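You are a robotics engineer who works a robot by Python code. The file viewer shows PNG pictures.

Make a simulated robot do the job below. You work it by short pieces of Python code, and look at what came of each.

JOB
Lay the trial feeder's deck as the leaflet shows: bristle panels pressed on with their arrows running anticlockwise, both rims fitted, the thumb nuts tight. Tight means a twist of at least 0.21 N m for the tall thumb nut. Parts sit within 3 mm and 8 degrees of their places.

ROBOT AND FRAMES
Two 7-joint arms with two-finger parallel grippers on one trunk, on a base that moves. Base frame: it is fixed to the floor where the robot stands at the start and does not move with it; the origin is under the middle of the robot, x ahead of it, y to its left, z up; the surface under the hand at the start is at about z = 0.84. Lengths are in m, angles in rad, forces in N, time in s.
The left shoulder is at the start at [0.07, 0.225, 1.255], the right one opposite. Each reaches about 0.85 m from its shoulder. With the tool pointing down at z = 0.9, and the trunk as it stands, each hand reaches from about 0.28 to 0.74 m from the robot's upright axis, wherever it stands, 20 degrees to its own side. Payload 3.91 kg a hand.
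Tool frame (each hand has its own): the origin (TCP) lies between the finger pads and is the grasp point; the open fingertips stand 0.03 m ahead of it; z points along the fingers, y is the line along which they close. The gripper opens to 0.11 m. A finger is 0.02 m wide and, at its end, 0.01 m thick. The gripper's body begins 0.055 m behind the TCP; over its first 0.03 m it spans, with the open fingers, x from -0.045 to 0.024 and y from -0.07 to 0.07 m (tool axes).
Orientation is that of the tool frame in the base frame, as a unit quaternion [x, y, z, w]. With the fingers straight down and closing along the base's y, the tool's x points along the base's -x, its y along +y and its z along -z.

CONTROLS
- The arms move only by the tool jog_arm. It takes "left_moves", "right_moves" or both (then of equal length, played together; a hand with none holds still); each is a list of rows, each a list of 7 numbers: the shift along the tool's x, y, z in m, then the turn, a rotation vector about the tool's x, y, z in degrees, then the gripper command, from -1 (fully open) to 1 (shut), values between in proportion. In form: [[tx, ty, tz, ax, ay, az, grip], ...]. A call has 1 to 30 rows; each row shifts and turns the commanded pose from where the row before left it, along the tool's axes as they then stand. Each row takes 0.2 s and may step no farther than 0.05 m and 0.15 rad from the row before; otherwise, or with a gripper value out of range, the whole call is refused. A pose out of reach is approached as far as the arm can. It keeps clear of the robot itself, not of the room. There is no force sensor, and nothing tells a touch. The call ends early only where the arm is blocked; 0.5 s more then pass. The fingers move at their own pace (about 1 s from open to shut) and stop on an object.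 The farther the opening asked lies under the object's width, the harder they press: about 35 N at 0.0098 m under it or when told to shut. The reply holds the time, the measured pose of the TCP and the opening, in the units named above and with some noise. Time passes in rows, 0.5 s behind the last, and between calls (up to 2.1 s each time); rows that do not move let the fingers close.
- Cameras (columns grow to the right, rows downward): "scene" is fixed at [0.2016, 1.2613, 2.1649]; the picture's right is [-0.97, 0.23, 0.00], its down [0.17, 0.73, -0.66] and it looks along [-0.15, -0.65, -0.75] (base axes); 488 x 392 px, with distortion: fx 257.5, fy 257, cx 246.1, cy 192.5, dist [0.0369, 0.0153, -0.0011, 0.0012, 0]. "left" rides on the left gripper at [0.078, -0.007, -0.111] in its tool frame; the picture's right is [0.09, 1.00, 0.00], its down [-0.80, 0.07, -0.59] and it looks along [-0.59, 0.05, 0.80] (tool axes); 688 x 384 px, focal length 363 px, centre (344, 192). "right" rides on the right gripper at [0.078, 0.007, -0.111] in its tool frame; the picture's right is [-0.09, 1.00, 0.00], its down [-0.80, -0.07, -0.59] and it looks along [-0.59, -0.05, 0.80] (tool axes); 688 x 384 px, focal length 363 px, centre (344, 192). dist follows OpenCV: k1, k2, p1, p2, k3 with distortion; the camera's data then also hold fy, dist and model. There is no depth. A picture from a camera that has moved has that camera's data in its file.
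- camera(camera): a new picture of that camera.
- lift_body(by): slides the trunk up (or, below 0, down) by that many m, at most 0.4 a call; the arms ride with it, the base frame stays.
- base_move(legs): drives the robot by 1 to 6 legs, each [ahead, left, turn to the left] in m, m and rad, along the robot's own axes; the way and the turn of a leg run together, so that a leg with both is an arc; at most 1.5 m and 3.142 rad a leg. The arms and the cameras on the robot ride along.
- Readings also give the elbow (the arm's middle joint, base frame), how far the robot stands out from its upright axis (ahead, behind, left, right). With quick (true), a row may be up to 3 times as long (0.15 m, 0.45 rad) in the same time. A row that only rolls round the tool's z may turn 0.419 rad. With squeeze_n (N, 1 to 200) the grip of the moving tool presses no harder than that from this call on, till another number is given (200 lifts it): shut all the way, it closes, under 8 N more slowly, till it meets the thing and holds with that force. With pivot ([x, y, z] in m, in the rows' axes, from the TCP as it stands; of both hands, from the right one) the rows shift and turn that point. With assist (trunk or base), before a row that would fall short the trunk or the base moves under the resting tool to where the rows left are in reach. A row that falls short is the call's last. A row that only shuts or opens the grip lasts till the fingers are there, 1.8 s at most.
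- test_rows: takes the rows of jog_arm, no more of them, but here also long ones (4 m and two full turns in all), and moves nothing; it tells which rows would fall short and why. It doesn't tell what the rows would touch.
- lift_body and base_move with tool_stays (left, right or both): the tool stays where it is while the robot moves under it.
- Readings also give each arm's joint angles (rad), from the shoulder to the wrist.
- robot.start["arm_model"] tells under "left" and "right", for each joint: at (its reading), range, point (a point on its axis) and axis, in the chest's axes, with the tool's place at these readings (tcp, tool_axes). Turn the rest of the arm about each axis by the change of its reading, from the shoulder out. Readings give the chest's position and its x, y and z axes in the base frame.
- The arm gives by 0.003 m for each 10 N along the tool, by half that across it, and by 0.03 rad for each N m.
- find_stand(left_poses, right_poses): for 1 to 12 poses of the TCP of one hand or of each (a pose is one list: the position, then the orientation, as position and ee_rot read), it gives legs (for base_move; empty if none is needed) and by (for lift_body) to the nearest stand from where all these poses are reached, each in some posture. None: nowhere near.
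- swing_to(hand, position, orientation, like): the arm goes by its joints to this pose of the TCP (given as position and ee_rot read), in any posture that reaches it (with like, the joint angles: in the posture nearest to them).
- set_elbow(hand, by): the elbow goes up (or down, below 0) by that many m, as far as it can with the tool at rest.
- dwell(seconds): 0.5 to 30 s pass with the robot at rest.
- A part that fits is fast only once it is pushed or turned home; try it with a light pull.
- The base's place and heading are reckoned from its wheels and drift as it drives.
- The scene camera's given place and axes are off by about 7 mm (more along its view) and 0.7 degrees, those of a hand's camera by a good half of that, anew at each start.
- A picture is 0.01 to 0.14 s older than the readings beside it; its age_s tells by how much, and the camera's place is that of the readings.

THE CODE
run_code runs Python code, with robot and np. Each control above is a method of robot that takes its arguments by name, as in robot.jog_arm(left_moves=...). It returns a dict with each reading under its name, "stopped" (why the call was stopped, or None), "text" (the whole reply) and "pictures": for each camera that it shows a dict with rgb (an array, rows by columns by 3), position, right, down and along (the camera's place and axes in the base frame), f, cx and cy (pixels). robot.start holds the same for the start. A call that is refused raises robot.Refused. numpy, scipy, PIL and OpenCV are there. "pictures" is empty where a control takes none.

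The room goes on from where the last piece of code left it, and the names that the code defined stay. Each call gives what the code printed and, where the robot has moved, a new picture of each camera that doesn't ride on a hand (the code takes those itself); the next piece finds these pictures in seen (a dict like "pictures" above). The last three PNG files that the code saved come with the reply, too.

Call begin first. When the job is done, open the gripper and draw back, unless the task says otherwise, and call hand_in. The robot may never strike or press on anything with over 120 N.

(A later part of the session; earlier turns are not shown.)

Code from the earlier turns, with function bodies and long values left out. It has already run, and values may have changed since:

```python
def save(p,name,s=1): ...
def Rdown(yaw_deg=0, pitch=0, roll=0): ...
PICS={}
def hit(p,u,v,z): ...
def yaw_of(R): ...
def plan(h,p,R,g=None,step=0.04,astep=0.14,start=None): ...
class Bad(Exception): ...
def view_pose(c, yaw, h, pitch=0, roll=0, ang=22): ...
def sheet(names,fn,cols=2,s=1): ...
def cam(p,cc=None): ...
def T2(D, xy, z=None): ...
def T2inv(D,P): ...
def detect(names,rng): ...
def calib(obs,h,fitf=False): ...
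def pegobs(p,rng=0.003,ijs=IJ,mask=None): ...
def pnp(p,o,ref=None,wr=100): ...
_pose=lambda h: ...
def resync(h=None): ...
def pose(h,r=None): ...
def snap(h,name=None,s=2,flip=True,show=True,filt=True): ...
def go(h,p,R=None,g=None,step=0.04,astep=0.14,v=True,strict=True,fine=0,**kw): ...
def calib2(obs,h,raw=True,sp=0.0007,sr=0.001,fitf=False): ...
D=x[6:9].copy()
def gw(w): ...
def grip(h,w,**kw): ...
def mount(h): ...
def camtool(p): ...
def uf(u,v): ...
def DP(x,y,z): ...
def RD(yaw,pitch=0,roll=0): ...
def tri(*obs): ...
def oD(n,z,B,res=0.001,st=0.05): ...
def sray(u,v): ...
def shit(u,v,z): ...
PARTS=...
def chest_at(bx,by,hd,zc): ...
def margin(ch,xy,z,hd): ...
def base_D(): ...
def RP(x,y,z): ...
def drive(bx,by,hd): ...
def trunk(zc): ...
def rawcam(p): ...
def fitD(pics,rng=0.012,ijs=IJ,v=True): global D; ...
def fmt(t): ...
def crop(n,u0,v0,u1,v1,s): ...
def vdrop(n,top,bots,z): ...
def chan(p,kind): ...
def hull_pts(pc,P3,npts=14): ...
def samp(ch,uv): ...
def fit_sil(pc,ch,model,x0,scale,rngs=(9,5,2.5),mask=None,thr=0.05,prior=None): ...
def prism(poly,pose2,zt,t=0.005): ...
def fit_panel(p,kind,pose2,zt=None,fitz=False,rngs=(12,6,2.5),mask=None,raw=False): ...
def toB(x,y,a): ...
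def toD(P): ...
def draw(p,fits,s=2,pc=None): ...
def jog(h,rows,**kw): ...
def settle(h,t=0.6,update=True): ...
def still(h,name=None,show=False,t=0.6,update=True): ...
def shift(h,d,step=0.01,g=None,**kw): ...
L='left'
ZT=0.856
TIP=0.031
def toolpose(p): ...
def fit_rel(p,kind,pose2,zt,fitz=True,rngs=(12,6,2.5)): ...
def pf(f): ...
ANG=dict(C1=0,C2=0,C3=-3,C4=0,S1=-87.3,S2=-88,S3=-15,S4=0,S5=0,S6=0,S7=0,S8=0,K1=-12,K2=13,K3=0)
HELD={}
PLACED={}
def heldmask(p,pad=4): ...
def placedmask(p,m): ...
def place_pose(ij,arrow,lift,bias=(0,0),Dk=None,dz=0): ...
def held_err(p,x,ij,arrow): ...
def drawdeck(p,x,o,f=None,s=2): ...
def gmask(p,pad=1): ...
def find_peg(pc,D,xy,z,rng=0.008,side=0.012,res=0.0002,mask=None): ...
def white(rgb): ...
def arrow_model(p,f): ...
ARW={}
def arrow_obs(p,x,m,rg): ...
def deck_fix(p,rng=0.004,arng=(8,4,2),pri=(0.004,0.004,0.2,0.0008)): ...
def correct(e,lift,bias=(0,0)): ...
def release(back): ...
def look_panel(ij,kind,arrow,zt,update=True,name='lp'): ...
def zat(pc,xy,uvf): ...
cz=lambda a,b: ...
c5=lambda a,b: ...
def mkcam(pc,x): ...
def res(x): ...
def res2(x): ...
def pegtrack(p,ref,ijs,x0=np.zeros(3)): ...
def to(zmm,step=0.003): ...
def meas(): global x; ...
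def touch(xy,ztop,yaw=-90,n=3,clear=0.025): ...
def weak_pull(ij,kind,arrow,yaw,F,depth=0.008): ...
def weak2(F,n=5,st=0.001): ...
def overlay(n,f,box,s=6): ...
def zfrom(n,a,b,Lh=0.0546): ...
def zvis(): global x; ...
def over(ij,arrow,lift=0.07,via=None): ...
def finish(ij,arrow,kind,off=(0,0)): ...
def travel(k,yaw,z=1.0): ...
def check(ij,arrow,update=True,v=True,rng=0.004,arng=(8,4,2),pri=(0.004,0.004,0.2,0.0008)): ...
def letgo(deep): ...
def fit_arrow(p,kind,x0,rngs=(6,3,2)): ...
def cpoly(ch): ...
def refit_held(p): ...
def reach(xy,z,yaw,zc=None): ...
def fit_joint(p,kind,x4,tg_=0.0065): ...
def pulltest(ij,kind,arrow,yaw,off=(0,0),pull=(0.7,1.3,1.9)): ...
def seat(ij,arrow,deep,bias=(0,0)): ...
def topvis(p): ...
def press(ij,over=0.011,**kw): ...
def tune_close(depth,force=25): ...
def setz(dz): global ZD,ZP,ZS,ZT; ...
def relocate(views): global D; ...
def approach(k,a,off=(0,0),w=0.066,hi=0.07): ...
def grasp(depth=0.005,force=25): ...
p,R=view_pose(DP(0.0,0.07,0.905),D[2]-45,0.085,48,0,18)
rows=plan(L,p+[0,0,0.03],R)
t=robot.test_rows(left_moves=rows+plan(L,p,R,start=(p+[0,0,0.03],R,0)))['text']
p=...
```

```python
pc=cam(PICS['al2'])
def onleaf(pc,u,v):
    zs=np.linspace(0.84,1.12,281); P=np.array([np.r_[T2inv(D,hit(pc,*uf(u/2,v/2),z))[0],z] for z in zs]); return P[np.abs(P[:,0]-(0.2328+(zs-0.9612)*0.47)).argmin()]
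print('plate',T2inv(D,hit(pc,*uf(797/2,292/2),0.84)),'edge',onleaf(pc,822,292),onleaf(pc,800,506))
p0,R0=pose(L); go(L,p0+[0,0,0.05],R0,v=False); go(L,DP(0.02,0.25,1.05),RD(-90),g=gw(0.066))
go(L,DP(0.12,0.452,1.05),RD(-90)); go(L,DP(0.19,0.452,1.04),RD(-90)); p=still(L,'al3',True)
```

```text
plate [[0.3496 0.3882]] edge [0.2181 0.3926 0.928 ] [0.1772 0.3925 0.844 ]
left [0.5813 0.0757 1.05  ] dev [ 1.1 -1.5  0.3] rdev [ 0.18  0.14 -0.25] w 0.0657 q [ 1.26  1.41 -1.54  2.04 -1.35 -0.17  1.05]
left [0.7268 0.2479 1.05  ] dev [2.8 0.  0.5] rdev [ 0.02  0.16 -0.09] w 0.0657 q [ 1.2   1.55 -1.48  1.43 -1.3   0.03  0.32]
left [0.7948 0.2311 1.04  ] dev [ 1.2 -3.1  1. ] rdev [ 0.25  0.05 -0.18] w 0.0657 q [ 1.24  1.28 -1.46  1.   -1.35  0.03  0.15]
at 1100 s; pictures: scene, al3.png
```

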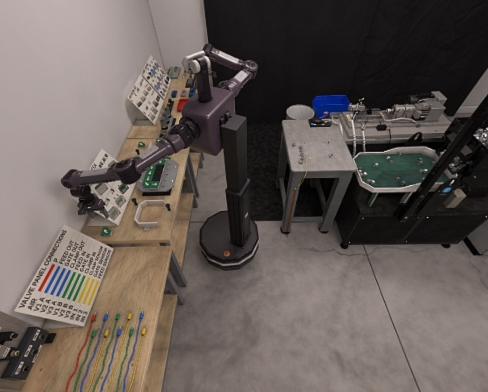

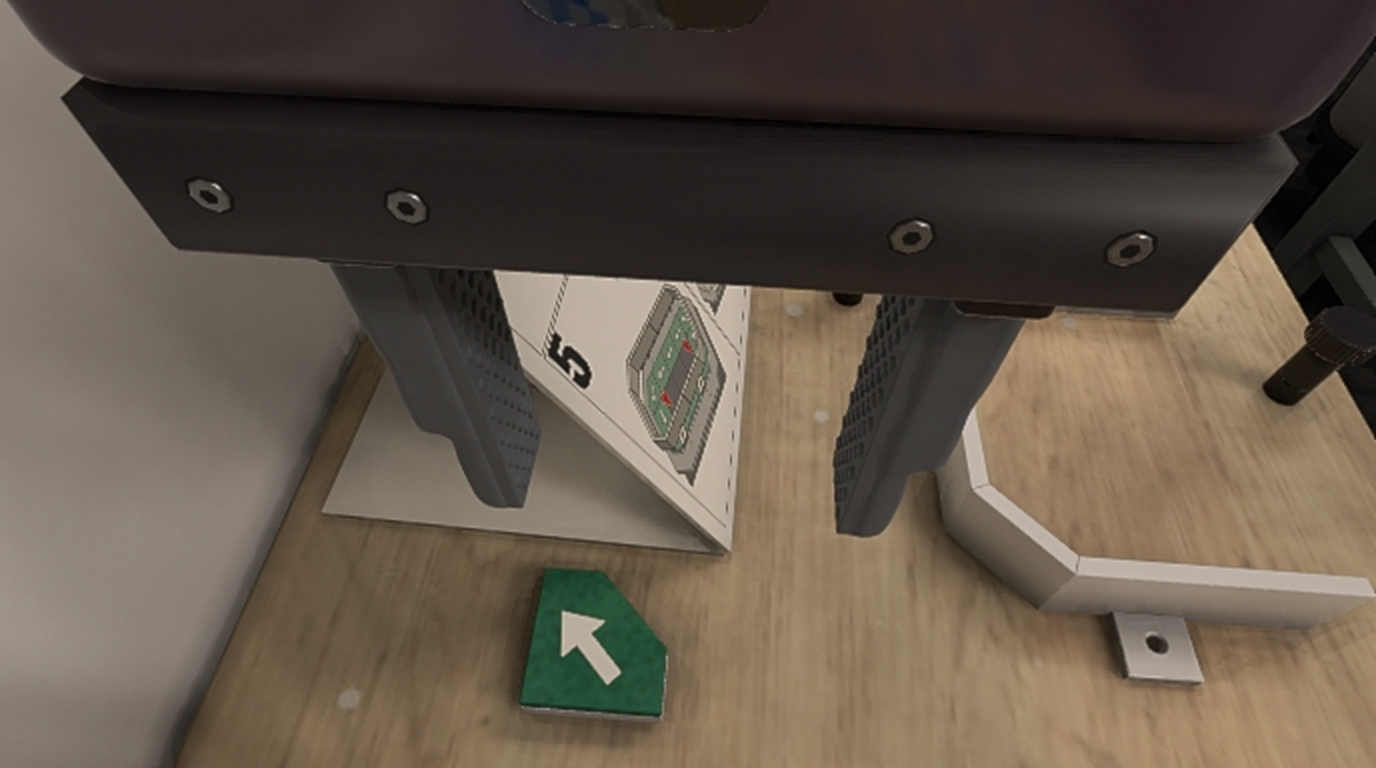

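```python
trunk(1.36)
f=approach('C4',90,off=(0,0.014),hi=0.07); f=grasp(0.0055); sheet(HELD['ims'],'z.png')
p0,R0=pose(L); go(L,np.r_[p0[:2],0.95],R0,v=False); go(L,DP(0.10,0.452,0.99),R0)
```

```text
C4 hi [0.2282 0.4399 0.5778] 0.8584 tool [-13.   -2.5  98.8] a 90.17 n 61/61/61 rms 0.24
C4 lo [0.2277 0.4398 0.3342] 0.8557 tool [-14.   -2.3  44.8] a 89.98 n 73/73/73 rms 0.18
   depth 5.8 tool [-15.8   0.6  25.3] a 90.04 n 110/110/110 rms 0.26
held w 0.054 tool [-16.3   0.3  25.6] a 89.88 n 93/93/93 rms 0.20
left [0.7074 0.2526 0.99  ] dev [ 0.4 -0.   0.8] rdev [ 0.2  -0.02  0.07] w 0.0539 q [ 1.31  1.6  -1.66  1.52 -1.22  0.03  0.37]
at 1116 s; pictures: scene, z.png
```

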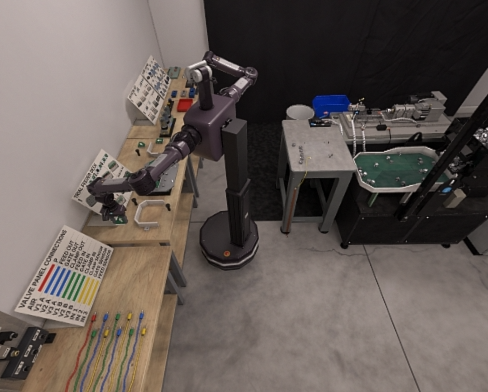

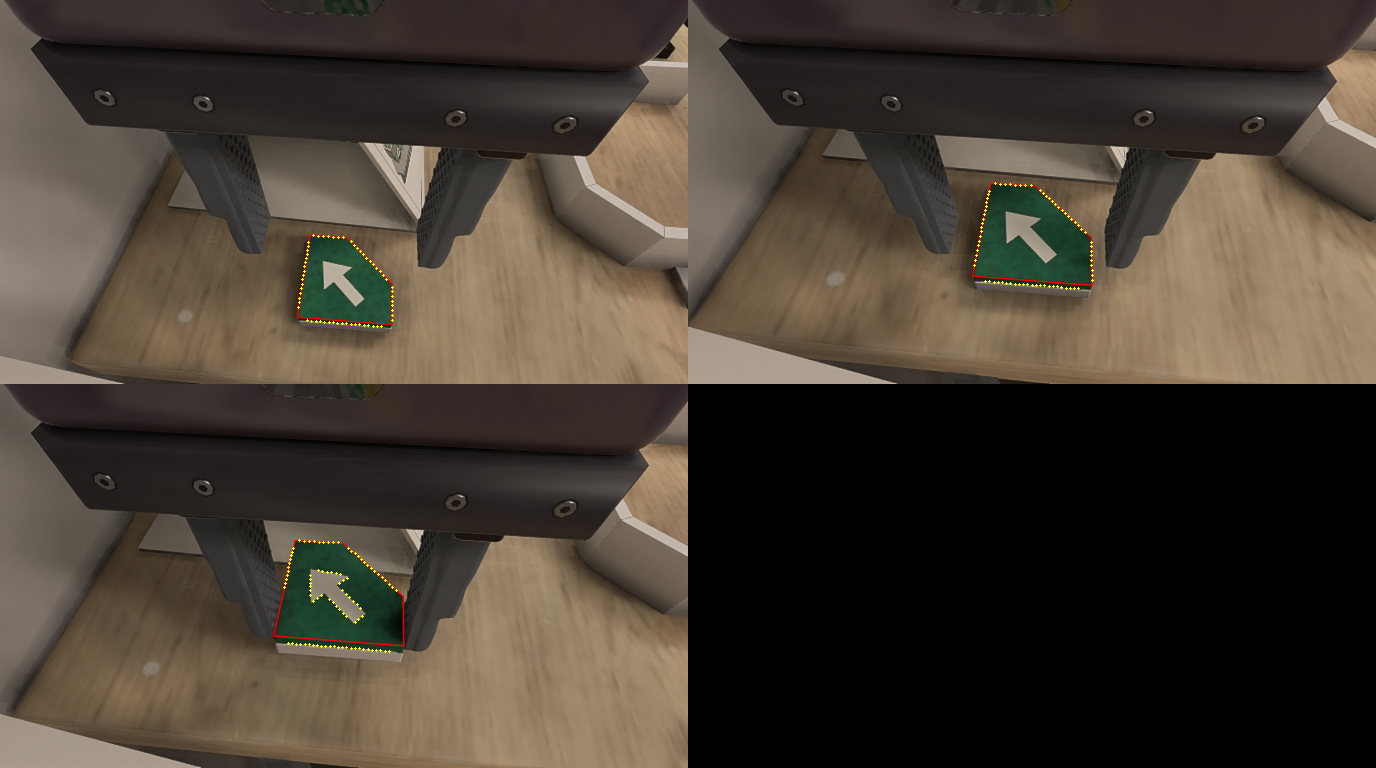

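```python
trunk(1.39)
over((-1,2),-90,via=(0.0,0.3)); seat((-1,2),-90,False,(-0.4,0.0)); finish((-1,2),-90,'C')
```

```text
left [ 0.4903 -0.0436  1.0098] dev [ 0.4 -1.6 -0.4] rdev [ 0.34 -0.04 -0.14] w 0.0539 q [ 1.38  0.95 -1.78  2.07 -1.3  -0.27 -0.04]
err [-0.3   1.09 27.94  0.09] deck off [-0.7 -0.4 -0.1  0.7] slip [ 0.5 -0.  -0.8] 92/94 lm [(-1, 0), (-1, -1), ((0, 2), 28, 0.18)]
err [-0.59  0.44 20.34  0.07] deck off [-1.1 -0.6 -0.  -1.2] slip [ 0.4 -0.  -0.7] 94/94 lm [(-1, 0), (-1, -1), ((0, 2), 28, 0.16)]
err [ 0.26 -0.42  5.07  0.09] deck off [-1.6 -1.3 -0.2  0.1] slip [ 0.4 -0.  -0.7] 94/94 lm [(-1, 0), ((0, 2), 29, 0.15)]
give 0.4
press: top read 0.9150 give 9.8
   top by camera (np.float64(0.7079366021654745), 3)
at 1140 s; pictures: scene, sheet.png
```

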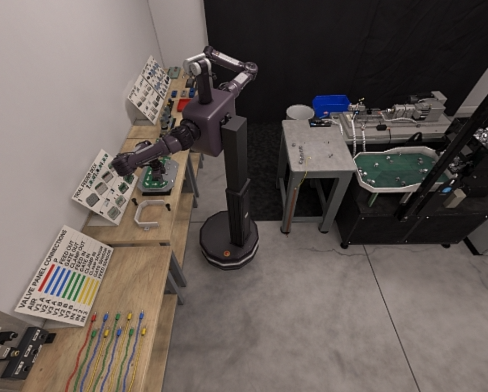

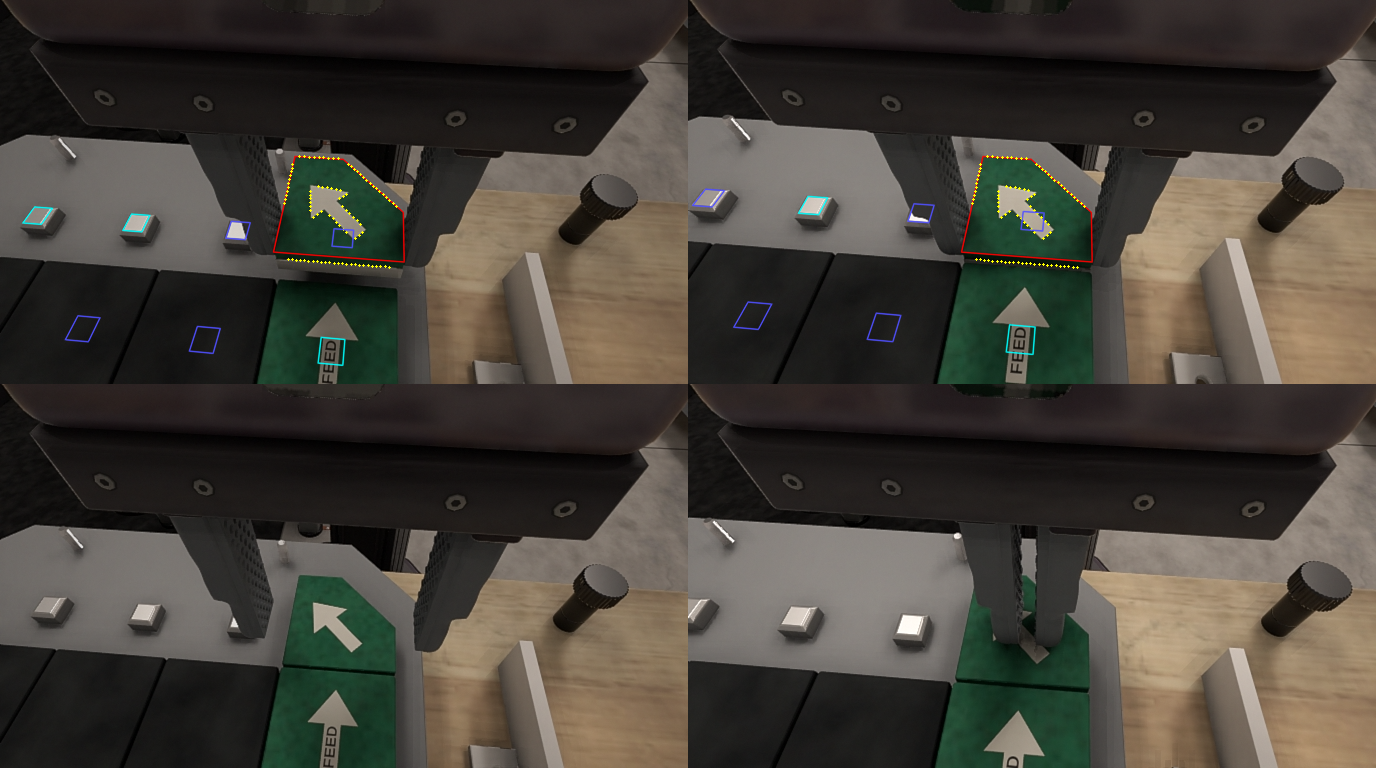

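```python
go(L,DP(-0.06,0.25,1.07),RD(-100),g=gw(0.066),v=False)
drive(-0.453,-0.38,-31)
print(T2inv(D,pose(L)[0]),yaw_of(pose(L)[1])-D[2])
relocate([((0.0,0.0),-90,0.21),((0,0.0),-180,0.21)])
go(L,DP(0.04,-0.36,1.06),RD(-90,8)); p=still(L,'r1',True)
go(L,DP(0.13,-0.40,1.06),RD(-110,8)); p=still(L,'r2',True)
```

```text
base [ -0.4573  -0.378  -30.9287] [0.453, 0.265, 0.598, 0.581]
[[-0.0422 -0.249 ]] -105.6110458114578
[[4.38, 3.64, -0.04, -0.74], [3.7, 4.45, -0.1, -1.72]] [6, 6]
[[0.3, -0.32, 0.02, -0.63], [-0.34, 0.4, -0.03, -1.72]] [7, 6]
ZP 0.9028
D [  0.506   -0.1581 -13.9499] base [ -0.4598  -0.3836 -30.8554]
left [ 0.458  -0.5171  1.06  ] dev [-1.1 -0.8  0.9] rdev [-0.01 -0.   -0.06] w 0.0666 q [ 1.26  1.23 -1.46  2.03 -1.31 -0.14  1.3 ]
left [ 0.5357 -0.5776  1.06  ] dev [ 0.1  1.9 -1.2] rdev [ 0.27 -0.05  0.16] w 0.0666 q [ 1.45  0.98 -1.62  1.58 -1.33  0.02  0.78]
at 1162 s; pictures: scene, z.png, r1.png, r2.png
```

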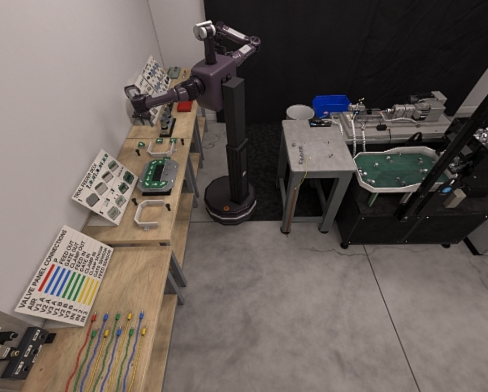

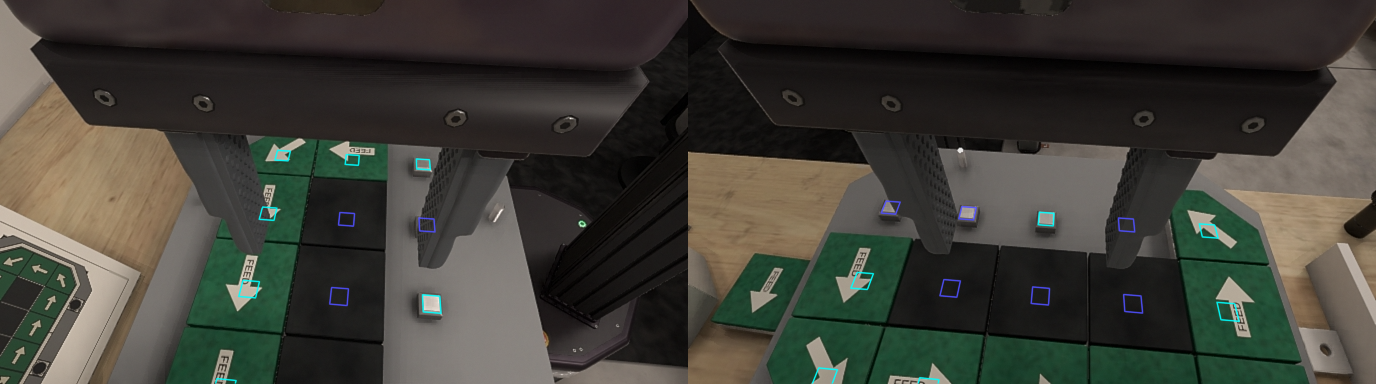

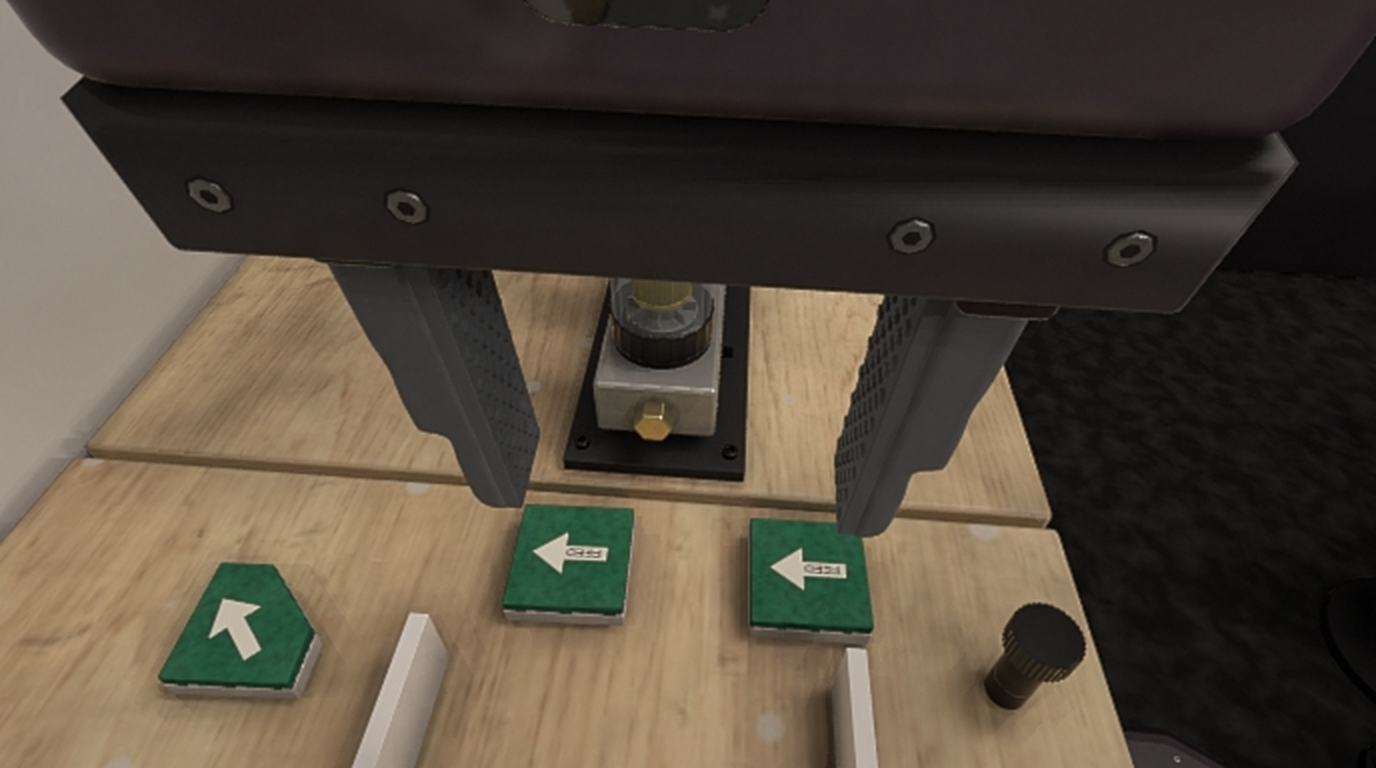

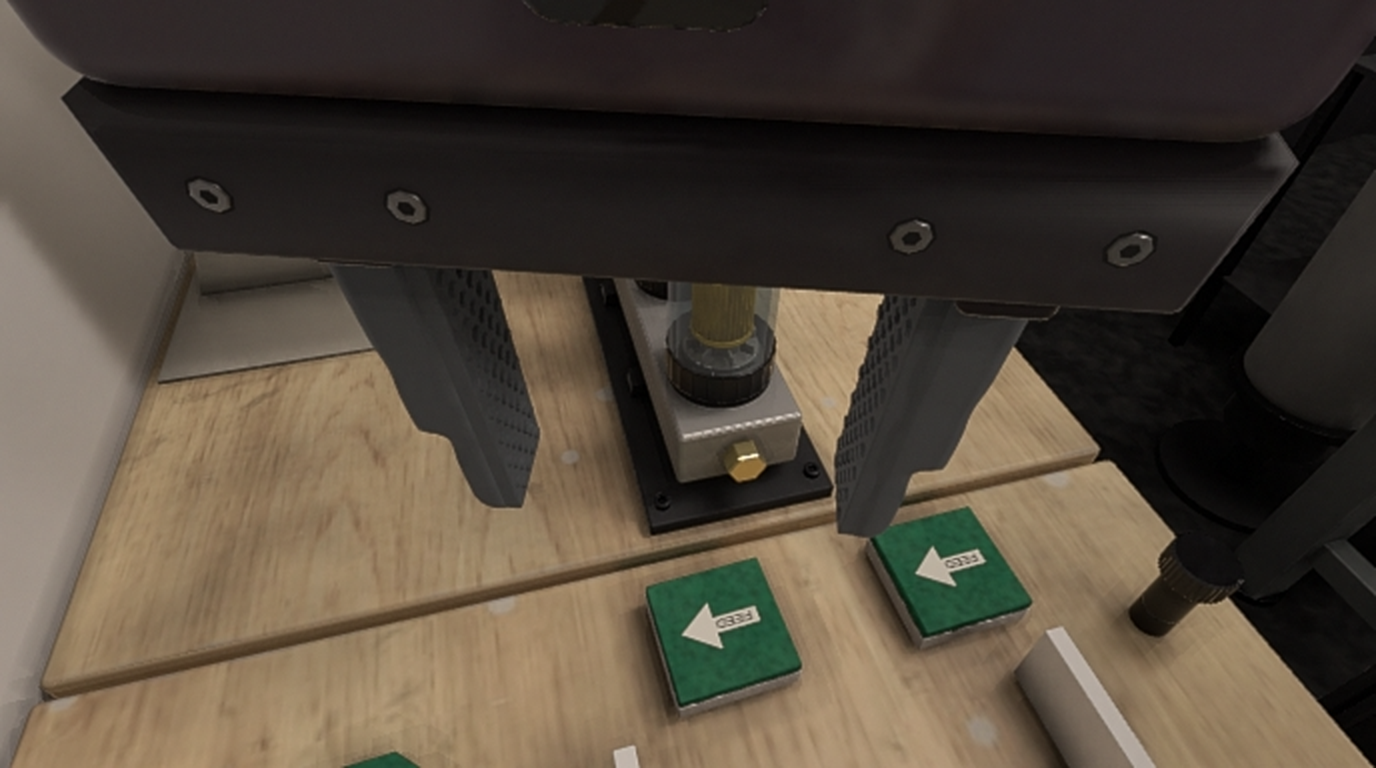

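```python
ZT=0.856
print('block corners',fmt(tri(('r1',596,384),('r2',682,438))),fmt(tri(('r1',717,391),('r2',800,414))),'plug',fmt(tri(('r1',652,426),('r2',747,467))),'collar',fmt(tri(('r1',660,338),('r2',721,375))))
for k in ['S4','S5','C3']:
    f=fit_rel(PICS['r1'],k[0],toB(*PARTS[k],ANG[k]),ZT,True,(16,8,4,2.5)); d=toD(f['x']); print(k,d,f['x'][3],pf(f)); PARTS[k]=tuple(d[:2]); ANG[k]=d[2]
print('leg ends',T2inv(D,hit(cam(PICS['r1']),*uf(856/2,651/2),0.878)),T2inv(D,hit(cam(PICS['r1']),*uf(420/2,615/2),0.878)))
PARTS['S6']=(-0.004,-0.204); ANG['S6']=-2.7
travel('S6',-93)
f=approach('S6',90,hi=0.07); f=grasp(); sheet(HELD['ims'],'z.png')
over((-1,1),-90); seat((-1,1),-90,False,(-0.4,-0.3)); finish((-1,1),-90,'S')
```

```text
block corners (array([  96.3, -525.7,  893.4]), [0.7, 0.7]) (array([  34.4, -529.7,  889.6]), [0.4, 0.4]) plug (array([  66.6, -513.7,  877.1]), [0.4, 0.4]) collar (array([  67. , -559. ,  897.2]), [0.2, 0.2])
S4 [ 0.0982 -0.4476  1.9413] 0.8567161023970955 tool [-58.   59.1 212.6] a 92.07 n 41/41/41 rms 0.17
S5 [-0.0138 -0.4491  1.3073] 0.8560117663160023 tool [-59.6 -52.9 213.7] a 91.44 n 40/40/43 rms 0.14
C3 [ 0.2316 -0.4036  2.5703] 0.8553934911765313 tool [-13.9 192.4 207.7] a 92.70 n 43/43/43 rms 0.15
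leg ends [[-0.028  -0.4008]] [[ 0.1495 -0.4011]]
left [ 0.4529 -0.3551  1.    ] dev [-0.1 -0.9  1.2] rdev [-0.25 -0.04 -0.04] w 0.0666 q [ 1.25  1.62 -1.74  2.15 -1.13 -0.26  0.95]
S6 hi [-0.0045 -0.2067 -2.9323] 0.8566 tool [-1.6 -1.1 99.4] a 90.12 n 69/69/69 rms 0.21
S6 lo [-0.0038 -0.2054 -2.8059] 0.8561 tool [ 1.4  0.2 41. ] a 89.69 n 88/88/88 rms 0.30
   depth 7.0 tool [-1.3 -0.2 24.1] a 89.56 n 117/125/125 rms 0.43
   depth 4.6 tool [-0.6 -0.2 26.5] a 89.61 n 116/123/123 rms 0.42
held w 0.0539 tool [-1.7  0.5 26.7] a 89.59 n 96/100/100 rms 0.40
left [ 0.4668 -0.0902  1.0102] dev [ 0.1 -0.9 -1.5] rdev [-0.1   0.13  0.1 ] w 0.0539 q [ 1.03  2.21 -1.82  1.92 -0.82  0.08 -1.33]
err [ 1.25  1.31 28.1   0.1 ] deck off [-1.1 -0.9 -0.4 -1.7] slip [ 0.2  0.  -0.4] 84/95 lm [(-1, 0), (-1, -1), (-1, -2), ((0, 2), 10, 0.76), ((-1, 2), 26, 0.34)]
err [ 0.49 -0.05 20.73  0.04] deck off [-1.7 -0.2 -0.3 -0.9] slip [ 0.1  0.  -0.3] 86/95 lm [(-1, 0), (-1, -1), (-1, -2), ((0, 2), 11, 0.66), ((-1, 2), 25, 0.37)]
err [-0.56 -0.06 20.53  0.11] deck off [-0.4 -1.4 -0.4 -0.9] slip [ 0.1  0.  -0.3] 88/95 lm [(-1, 0), (-1, -1), (-1, -2), ((0, 2), 10, 0.79), ((-1, 2), 27, 0.36)]
err [ 0.16 -0.37  5.65 -0.16] deck off [-1.3 -1.1 -0.1  0.4] slip [ 0.2  0.1 -0.4] 84/91 lm [(-1, -1), ((0, 2), 13, 0.61), ((-1, 2), 25, 0.46)]
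give 1.8
press: top read 0.9144 give 9.9
   top by camera (np.float64(1.0540799007497705), 4)
at 1194 s; pictures: scene, z.png, sheet.png
```

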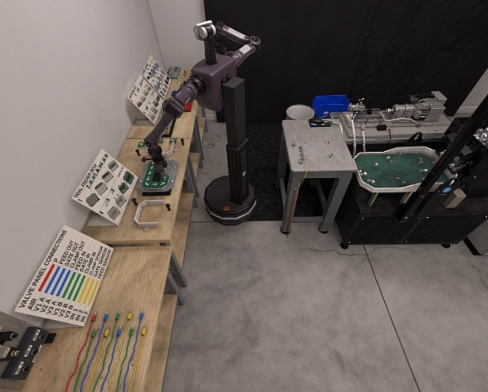

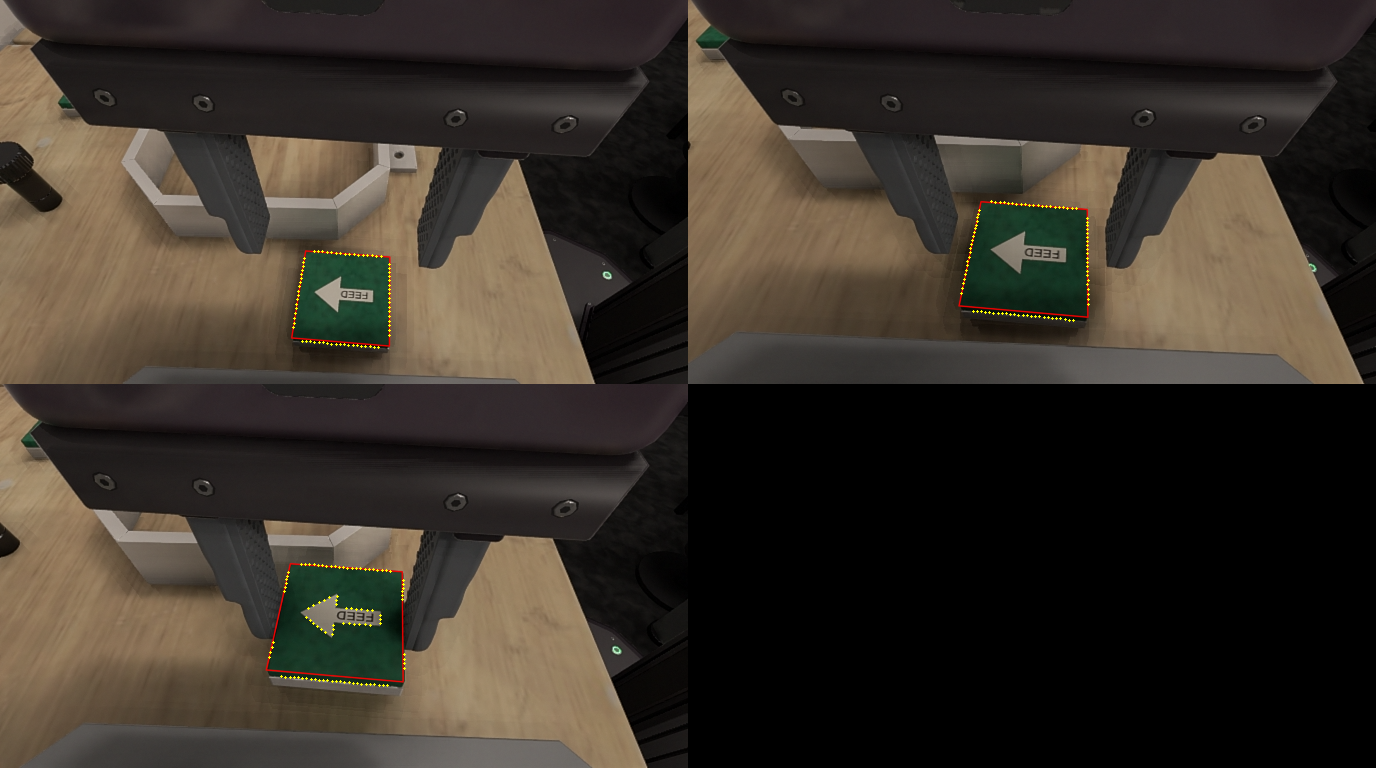

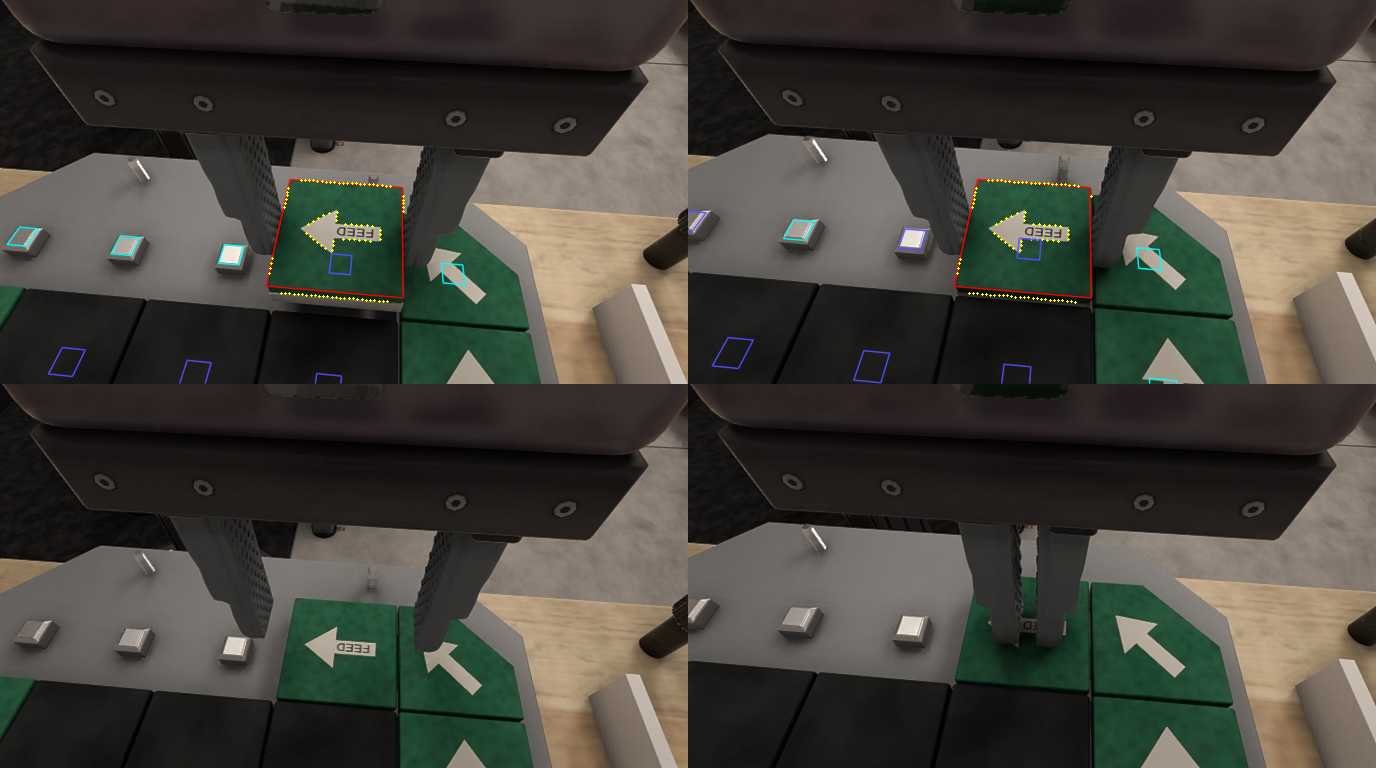

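```python
S0=ARW['S']; ph=PICS['held']; tp,tR=toolpose(ph); c=tp+tR.apply([-0.0017,0.0005,0.0267])
for dx in [0,0.0003,0.0006,0.0009]:
    ARW['S']=(S0[0]+[dx,0],S0[1]); print(dx,pf(fit_joint(ph,'S',np.r_[c[:2],yaw_of(tR)+90,c[2]])))
ARW['S']=(S0[0]+[0.0005,0],S0[1])
travel('S5',-89,1.01)
f=approach('S5',90,hi=0.07); f=grasp(); sheet(HELD['ims'],'z.png')
over((-1,0),-90,via=(-0.02,-0.33)); seat((-1,0),-90,False,(-0.4,-0.3)); finish((-1,0),-90,'S')
```

```text
0 tool [-1.6  0.5 26.6] a 89.63 n 96/100/100 rms 0.40
0.0003 tool [-1.6  0.3 26.6] a 89.67 n 99/99/99 rms 0.27
0.0006 tool [-1.6  0.1 26.6] a 89.68 n 99/99/99 rms 0.25
0.0009 tool [-1.6 -0.1 26.6] a 89.62 n 98/100/100 rms 0.37
left [ 0.3843 -0.5906  1.01  ] dev [-0.9 -1.9 -1.1] rdev [ 0.16 -0.02  0.04] w 0.0661 q [ 1.47  0.76 -1.83  1.91 -1.28 -0.18  1.69]
S5 hi [-0.0136 -0.4487  1.2049] 0.8572 tool [ 1.6  0.2 98.7] a 89.95 n 71/71/71 rms 0.18
S5 lo [-0.0144 -0.4495  1.1103] 0.8551 tool [-1.3 -1.6 45.1] a 89.45 n 84/84/84 rms 0.14
   depth 5.6 tool [-0.4 -0.6 25.5] a 90.02 n 124/124/124 rms 0.26
held w 0.0543 tool [-0.8  0.1 25.9] a 89.61 n 99/100/100 rms 0.24
left [ 0.4524 -0.1446  1.0094] dev [ 0.8  1.5 -2.7] rdev [0.24 0.09 0.12] w 0.0543 q [ 1.3   2.22 -1.91  2.03 -0.99 -0.09 -1.26]
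err [-0.87  0.01 28.83  0.32] deck off [-0.4 -1.8 -0.1 -0.1] slip [ 0.3  0.  -0.7] 96/96 lm [(-1, -1), (-1, -2), ((0, -2), 23, 0.31), ((-1, 2), 33, 0.25), ((-1, 1), 30, 0.25)]
err [-0.06 -1.01 20.36 -0.12] deck off [ 0.6 -0.4 -0.2 -0.3] slip [ 0.2  0.  -0.6] 95/95 lm [(-1, -2), ((0, -2), 24, 0.34), ((0, 2), 5, 0.36), ((-1, 2), 33, 0.22), ((-1, 1), 30, 0.26)]
err [-0.73 -0.05  6.64 -0.12] deck off [-0.  -1.2 -0.1  0. ] slip [ 0.3  0.  -0.7] 91/91 lm [(-1, -2), ((0, -2), 22, 0.31), ((0, 2), 7, 0.13), ((-1, 2), 33, 0.23), ((-1, 1), 27, 0.24)]
give 2.5
press: top read 0.9145 give 10.0
   top by camera (np.float64(1.3232818166549707), 6)
at 1232 s; pictures: scene, z.png, sheet.png
```

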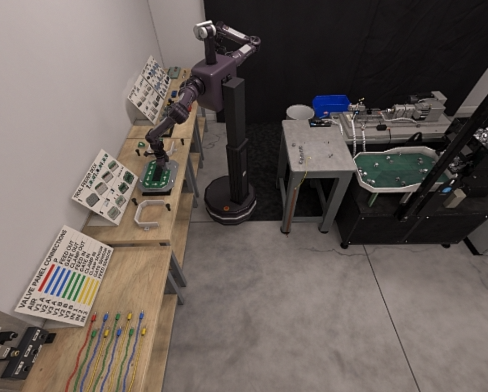

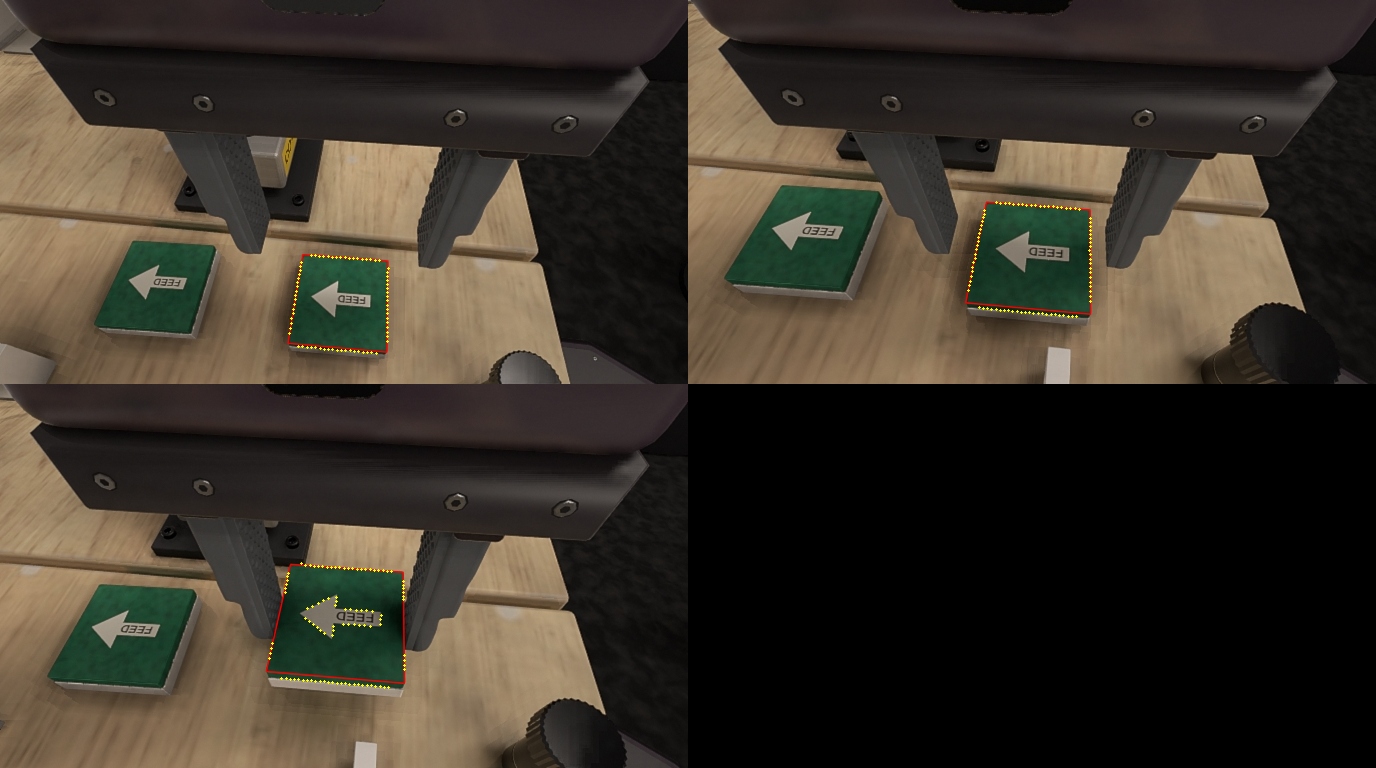

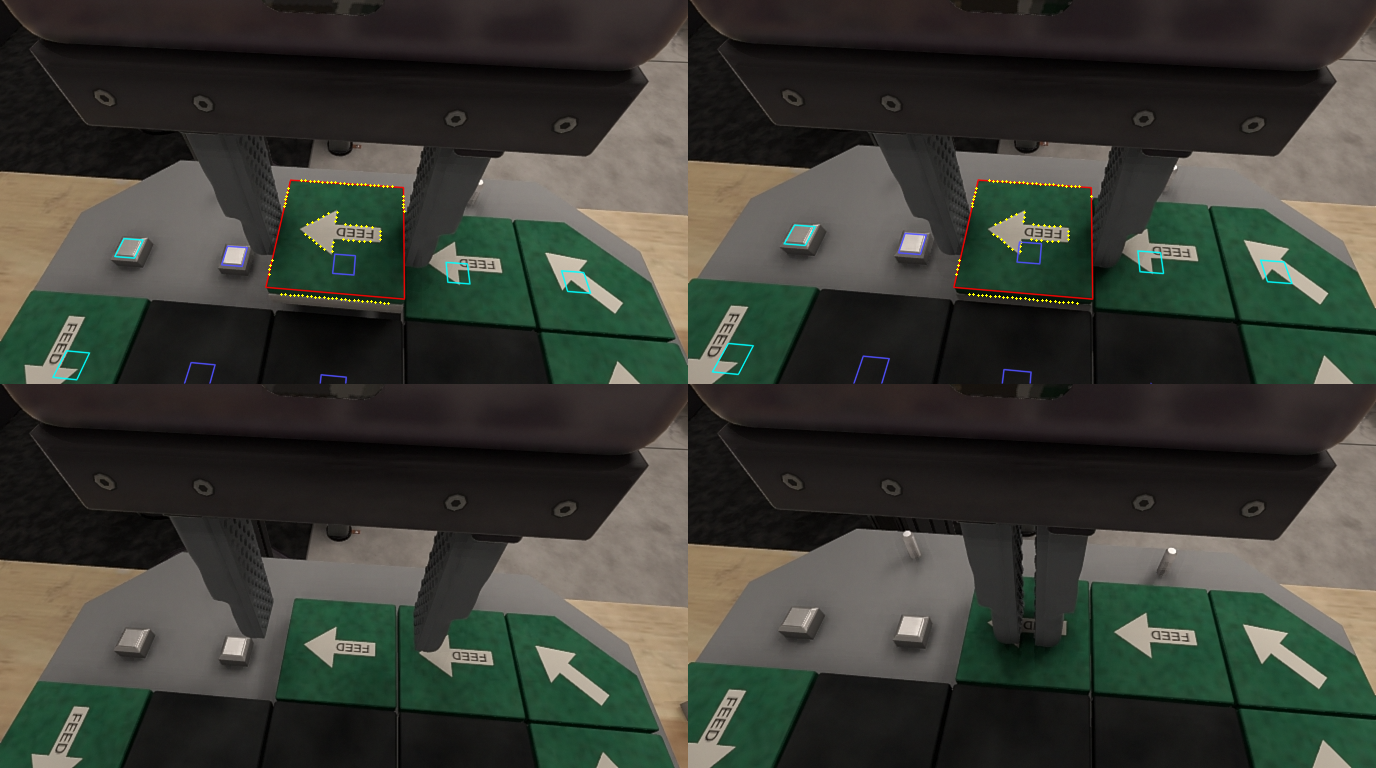

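```python
assert (-1,0) in PLACED
p0,R0=pose(L); go(L,np.r_[p0[:2],1.01],R0,v=False); go(L,DP(0.05,-0.33,1.01),RD(-88),g=gw(0.066),v=False)
travel('S4',-88,1.01)
f=approach('S4',90,hi=0.07); f=grasp(); sheet(HELD['ims'],'z.png')
over((-1,-1),-90,via=(0.05,-0.33)); seat((-1,-1),-90,False,(-0.4,-0.3)); finish((-1,-1),-90,'S')
```

```text
left [ 0.4933 -0.6162  1.01  ] dev [-3.2  1.5  0.7] rdev [ 0.09  0.07 -0.14] w 0.0665 q [ 1.5   0.74 -1.83  1.55 -1.26 -0.05  1.38]
S4 hi [ 0.0981 -0.4487  2.0298] 0.857 tool [ 0.3  2.4 99.7] a 90.15 n 69/69/69 rms 0.24
S4 lo [ 0.0994 -0.449   2.1123] 0.8553 tool [ 1.1  2.1 44.3] a 90.16 n 86/86/86 rms 0.18
   depth 6.0 tool [ 1.7 -0.8 25.1] a 90.17 n 125/125/125 rms 0.30
   depth 4.7 tool [ 1.5 -1.2 26.4] a 90.12 n 125/125/125 rms 0.30
held w 0.054 tool [ 1.7  0.1 25.8] a 89.83 n 85/102/102 rms 0.47
left [ 0.4365 -0.1984  1.0093] dev [ 1.1 -1.7 -0. ] rdev [-0.1   0.13  0.  ] w 0.054 q [ 1.32  2.16 -1.89  2.17 -1.05 -0.17 -1.09]
err [ 1.17  1.09 26.75  0.23] deck off [ 0.4 -0.5 -0.2 -0. ] slip [ 0.1  0.  -0.1] 96/96 lm [(-1, -2), ((0, -2), 15, 0.27), ((-1, 2), 14, 0.25), ((-1, 1), 32, 0.24), ((-1, 0), 30, 0.26)]
err [-1.21 -0.37 20.7   0.2 ] deck off [ 0.9 -0.4 -0.2 -0.3] slip [ 0.   0.  -0.1] 95/95 lm [(-1, -2), ((0, -2), 15, 0.3), ((-1, 2), 7, 0.33), ((-1, 1), 32, 0.25), ((-1, 0), 32, 0.25)]
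err [-0.44 -0.67 20.31 -0.16] deck off [ 0.3 -0.3 -0.2  0.4] slip [-0.  0.  0.] 95/95 lm [(-1, -2), ((0, -2), 15, 0.31), ((-1, 2), 7, 0.26), ((-1, 1), 32, 0.22), ((-1, 0), 31, 0.26)]
err [ 0.12 -0.04  6.36 -0.08] deck off [ 0.8 -0.4 -0.2 -0.9] slip [ 0.1  0.  -0.1] 92/92 lm [(-1, -2), ((0, -2), 20, 0.34), ((-1, 1), 32, 0.23), ((-1, 0), 27, 0.26)]
give 1.8
press: top read 0.9152 give 10.7
   top by camera (np.float64(1.239616362158168), 4)
at 1272 s; pictures: scene, z.png, sheet.png
```

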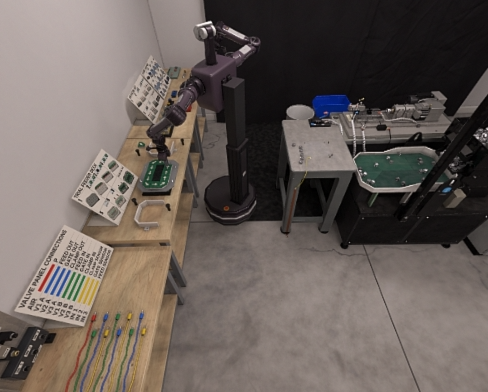

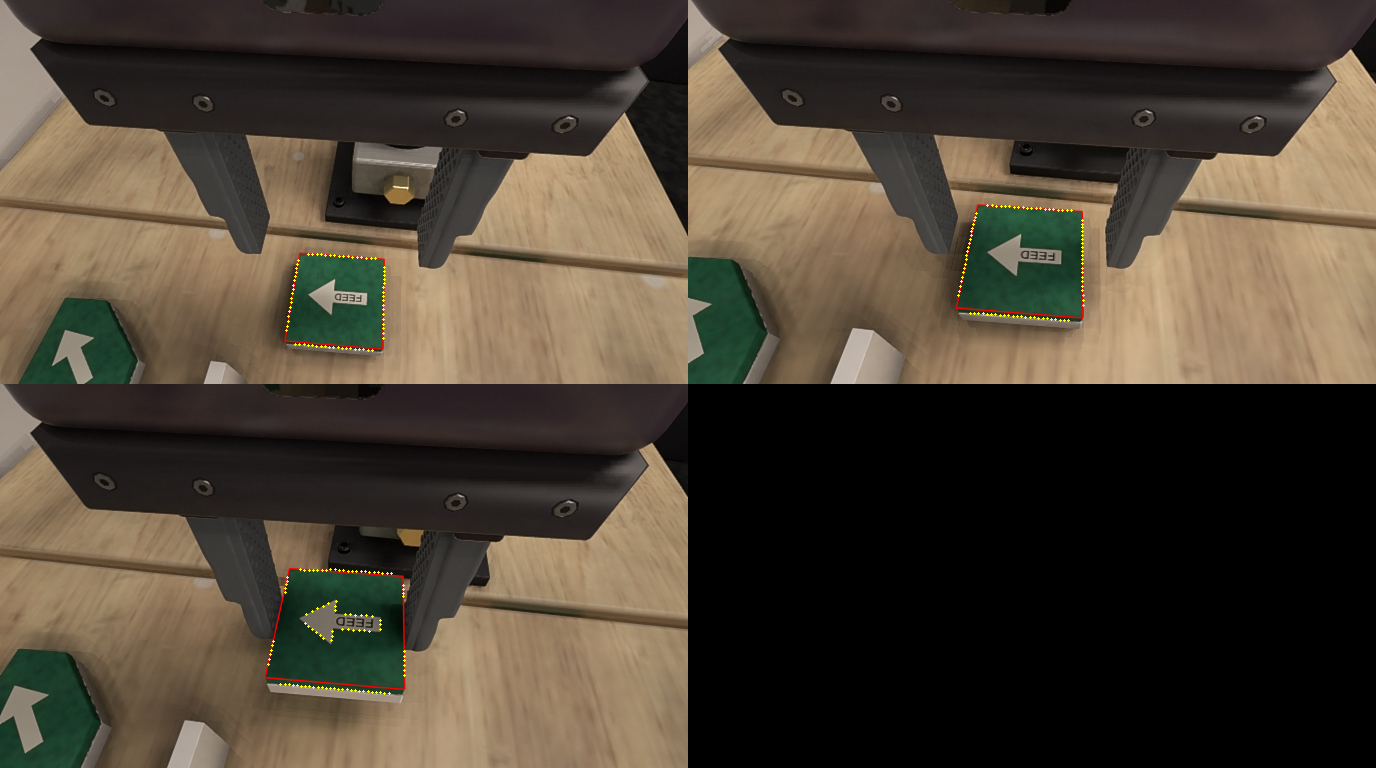

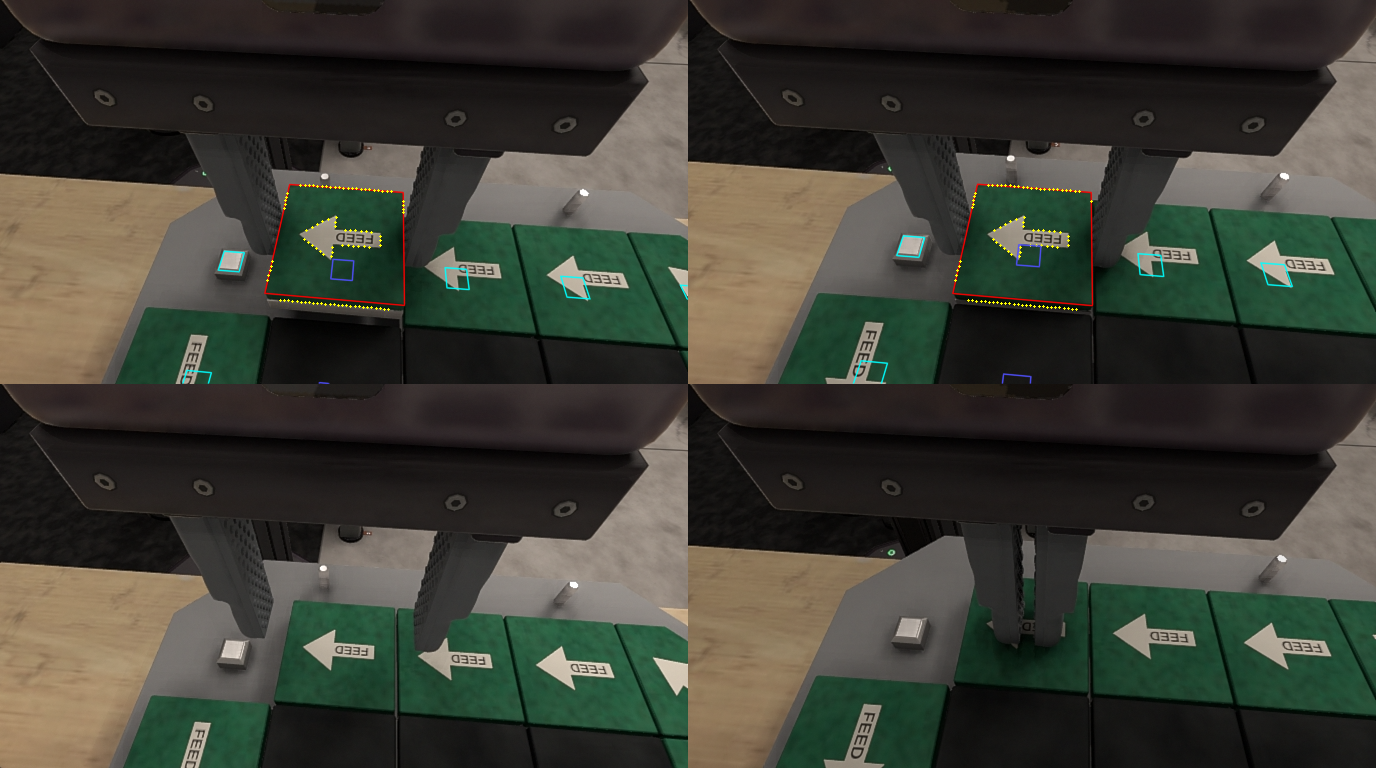

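```python
p0,R0=pose(L); go(L,np.r_[p0[:2],1.01],R0,v=False); go(L,DP(0.12,-0.33,1.04),RD(-88),g=gw(0.066),v=False)
trunk(1.335); print(reach((0.2316,-0.39),0.881,-87))
travel('C3',-87,0.985)
f=approach('C3',90,off=(0,0.013),hi=0.07); f=grasp(); sheet(HELD['ims'],'z.png')
trunk(1.39)
over((-1,-2),0,via=(0.1,-0.35)); seat((-1,-2),0,False,(-0.4,-0.3)); finish((-1,-2),0,'C')
```

```text
m0.35 j4 0.73 j7 0.87
left [ 0.6334 -0.6056  0.985 ] dev [ 0.2 -1.3  1.6] rdev [-0.    0.   -0.25] w 0.066 q [ 1.56  0.64 -1.88  0.98 -1.3   0.16  0.95]
C3 hi [ 0.233  -0.4011  2.8677] 0.8569 tool [-10.8  -0.  101.4] a 90.05 n 60/61/61 rms 0.26
C3 lo [ 0.2323 -0.4009  2.336 ] 0.8556 tool [-13.6  -1.9  43.5] a 89.66 n 75/75/75 rms 0.18
   depth 5.4 tool [-15.1  -0.3  25.7] a 90.24 n 109/111/111 rms 0.26
held w 0.0541 tool [-14.8   0.3  25.4] a 89.97 n 94/94/94 rms 0.19
left [ 0.4279 -0.2388  1.0089] dev [-2.3 -0.1 -3.9] rdev [-0.09 -0.07  0.28] w 0.0541 q [ 1.43  2.09 -1.98  2.23 -1.09 -0.26  0.6 ]
err [ 0.06 -0.09 28.95 -0.18] deck off [ 1.2 -1.5 -0.1 -0.4] slip [ 0.1  0.  -0.2] 90/90 lm [((1, -1), 32, 0.31), ((1, -2), 33, 0.21), ((0, -2), 15, 0.24), ((-1, -1), 27, 0.21)]
err [-0.61 -0.4  20.54 -0.18] deck off [ 0.6 -1.3 -0.  -1.1] slip [ 0.1 -0.  -0.2] 88/88 lm [((1, -1), 32, 0.28), ((1, -2), 33, 0.2), ((0, -2), 13, 0.22), ((-1, -1), 28, 0.21)]
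err [ 0.07 -0.52  6.94  0.34] deck off [ 1.2 -1.8 -0.1 -1.2] slip [ 0.2 -0.  -0.4] 84/84 lm [((1, -1), 32, 0.32), ((1, -2), 33, 0.21), ((0, -2), 13, 0.27), ((-1, -1), 29, 0.19)]
give 2.3
press: top read 0.9143 give 9.8
   top by camera (np.float64(1.3227173485563752), 4)
at 1312 s; pictures: scene, z.png, sheet.png
```

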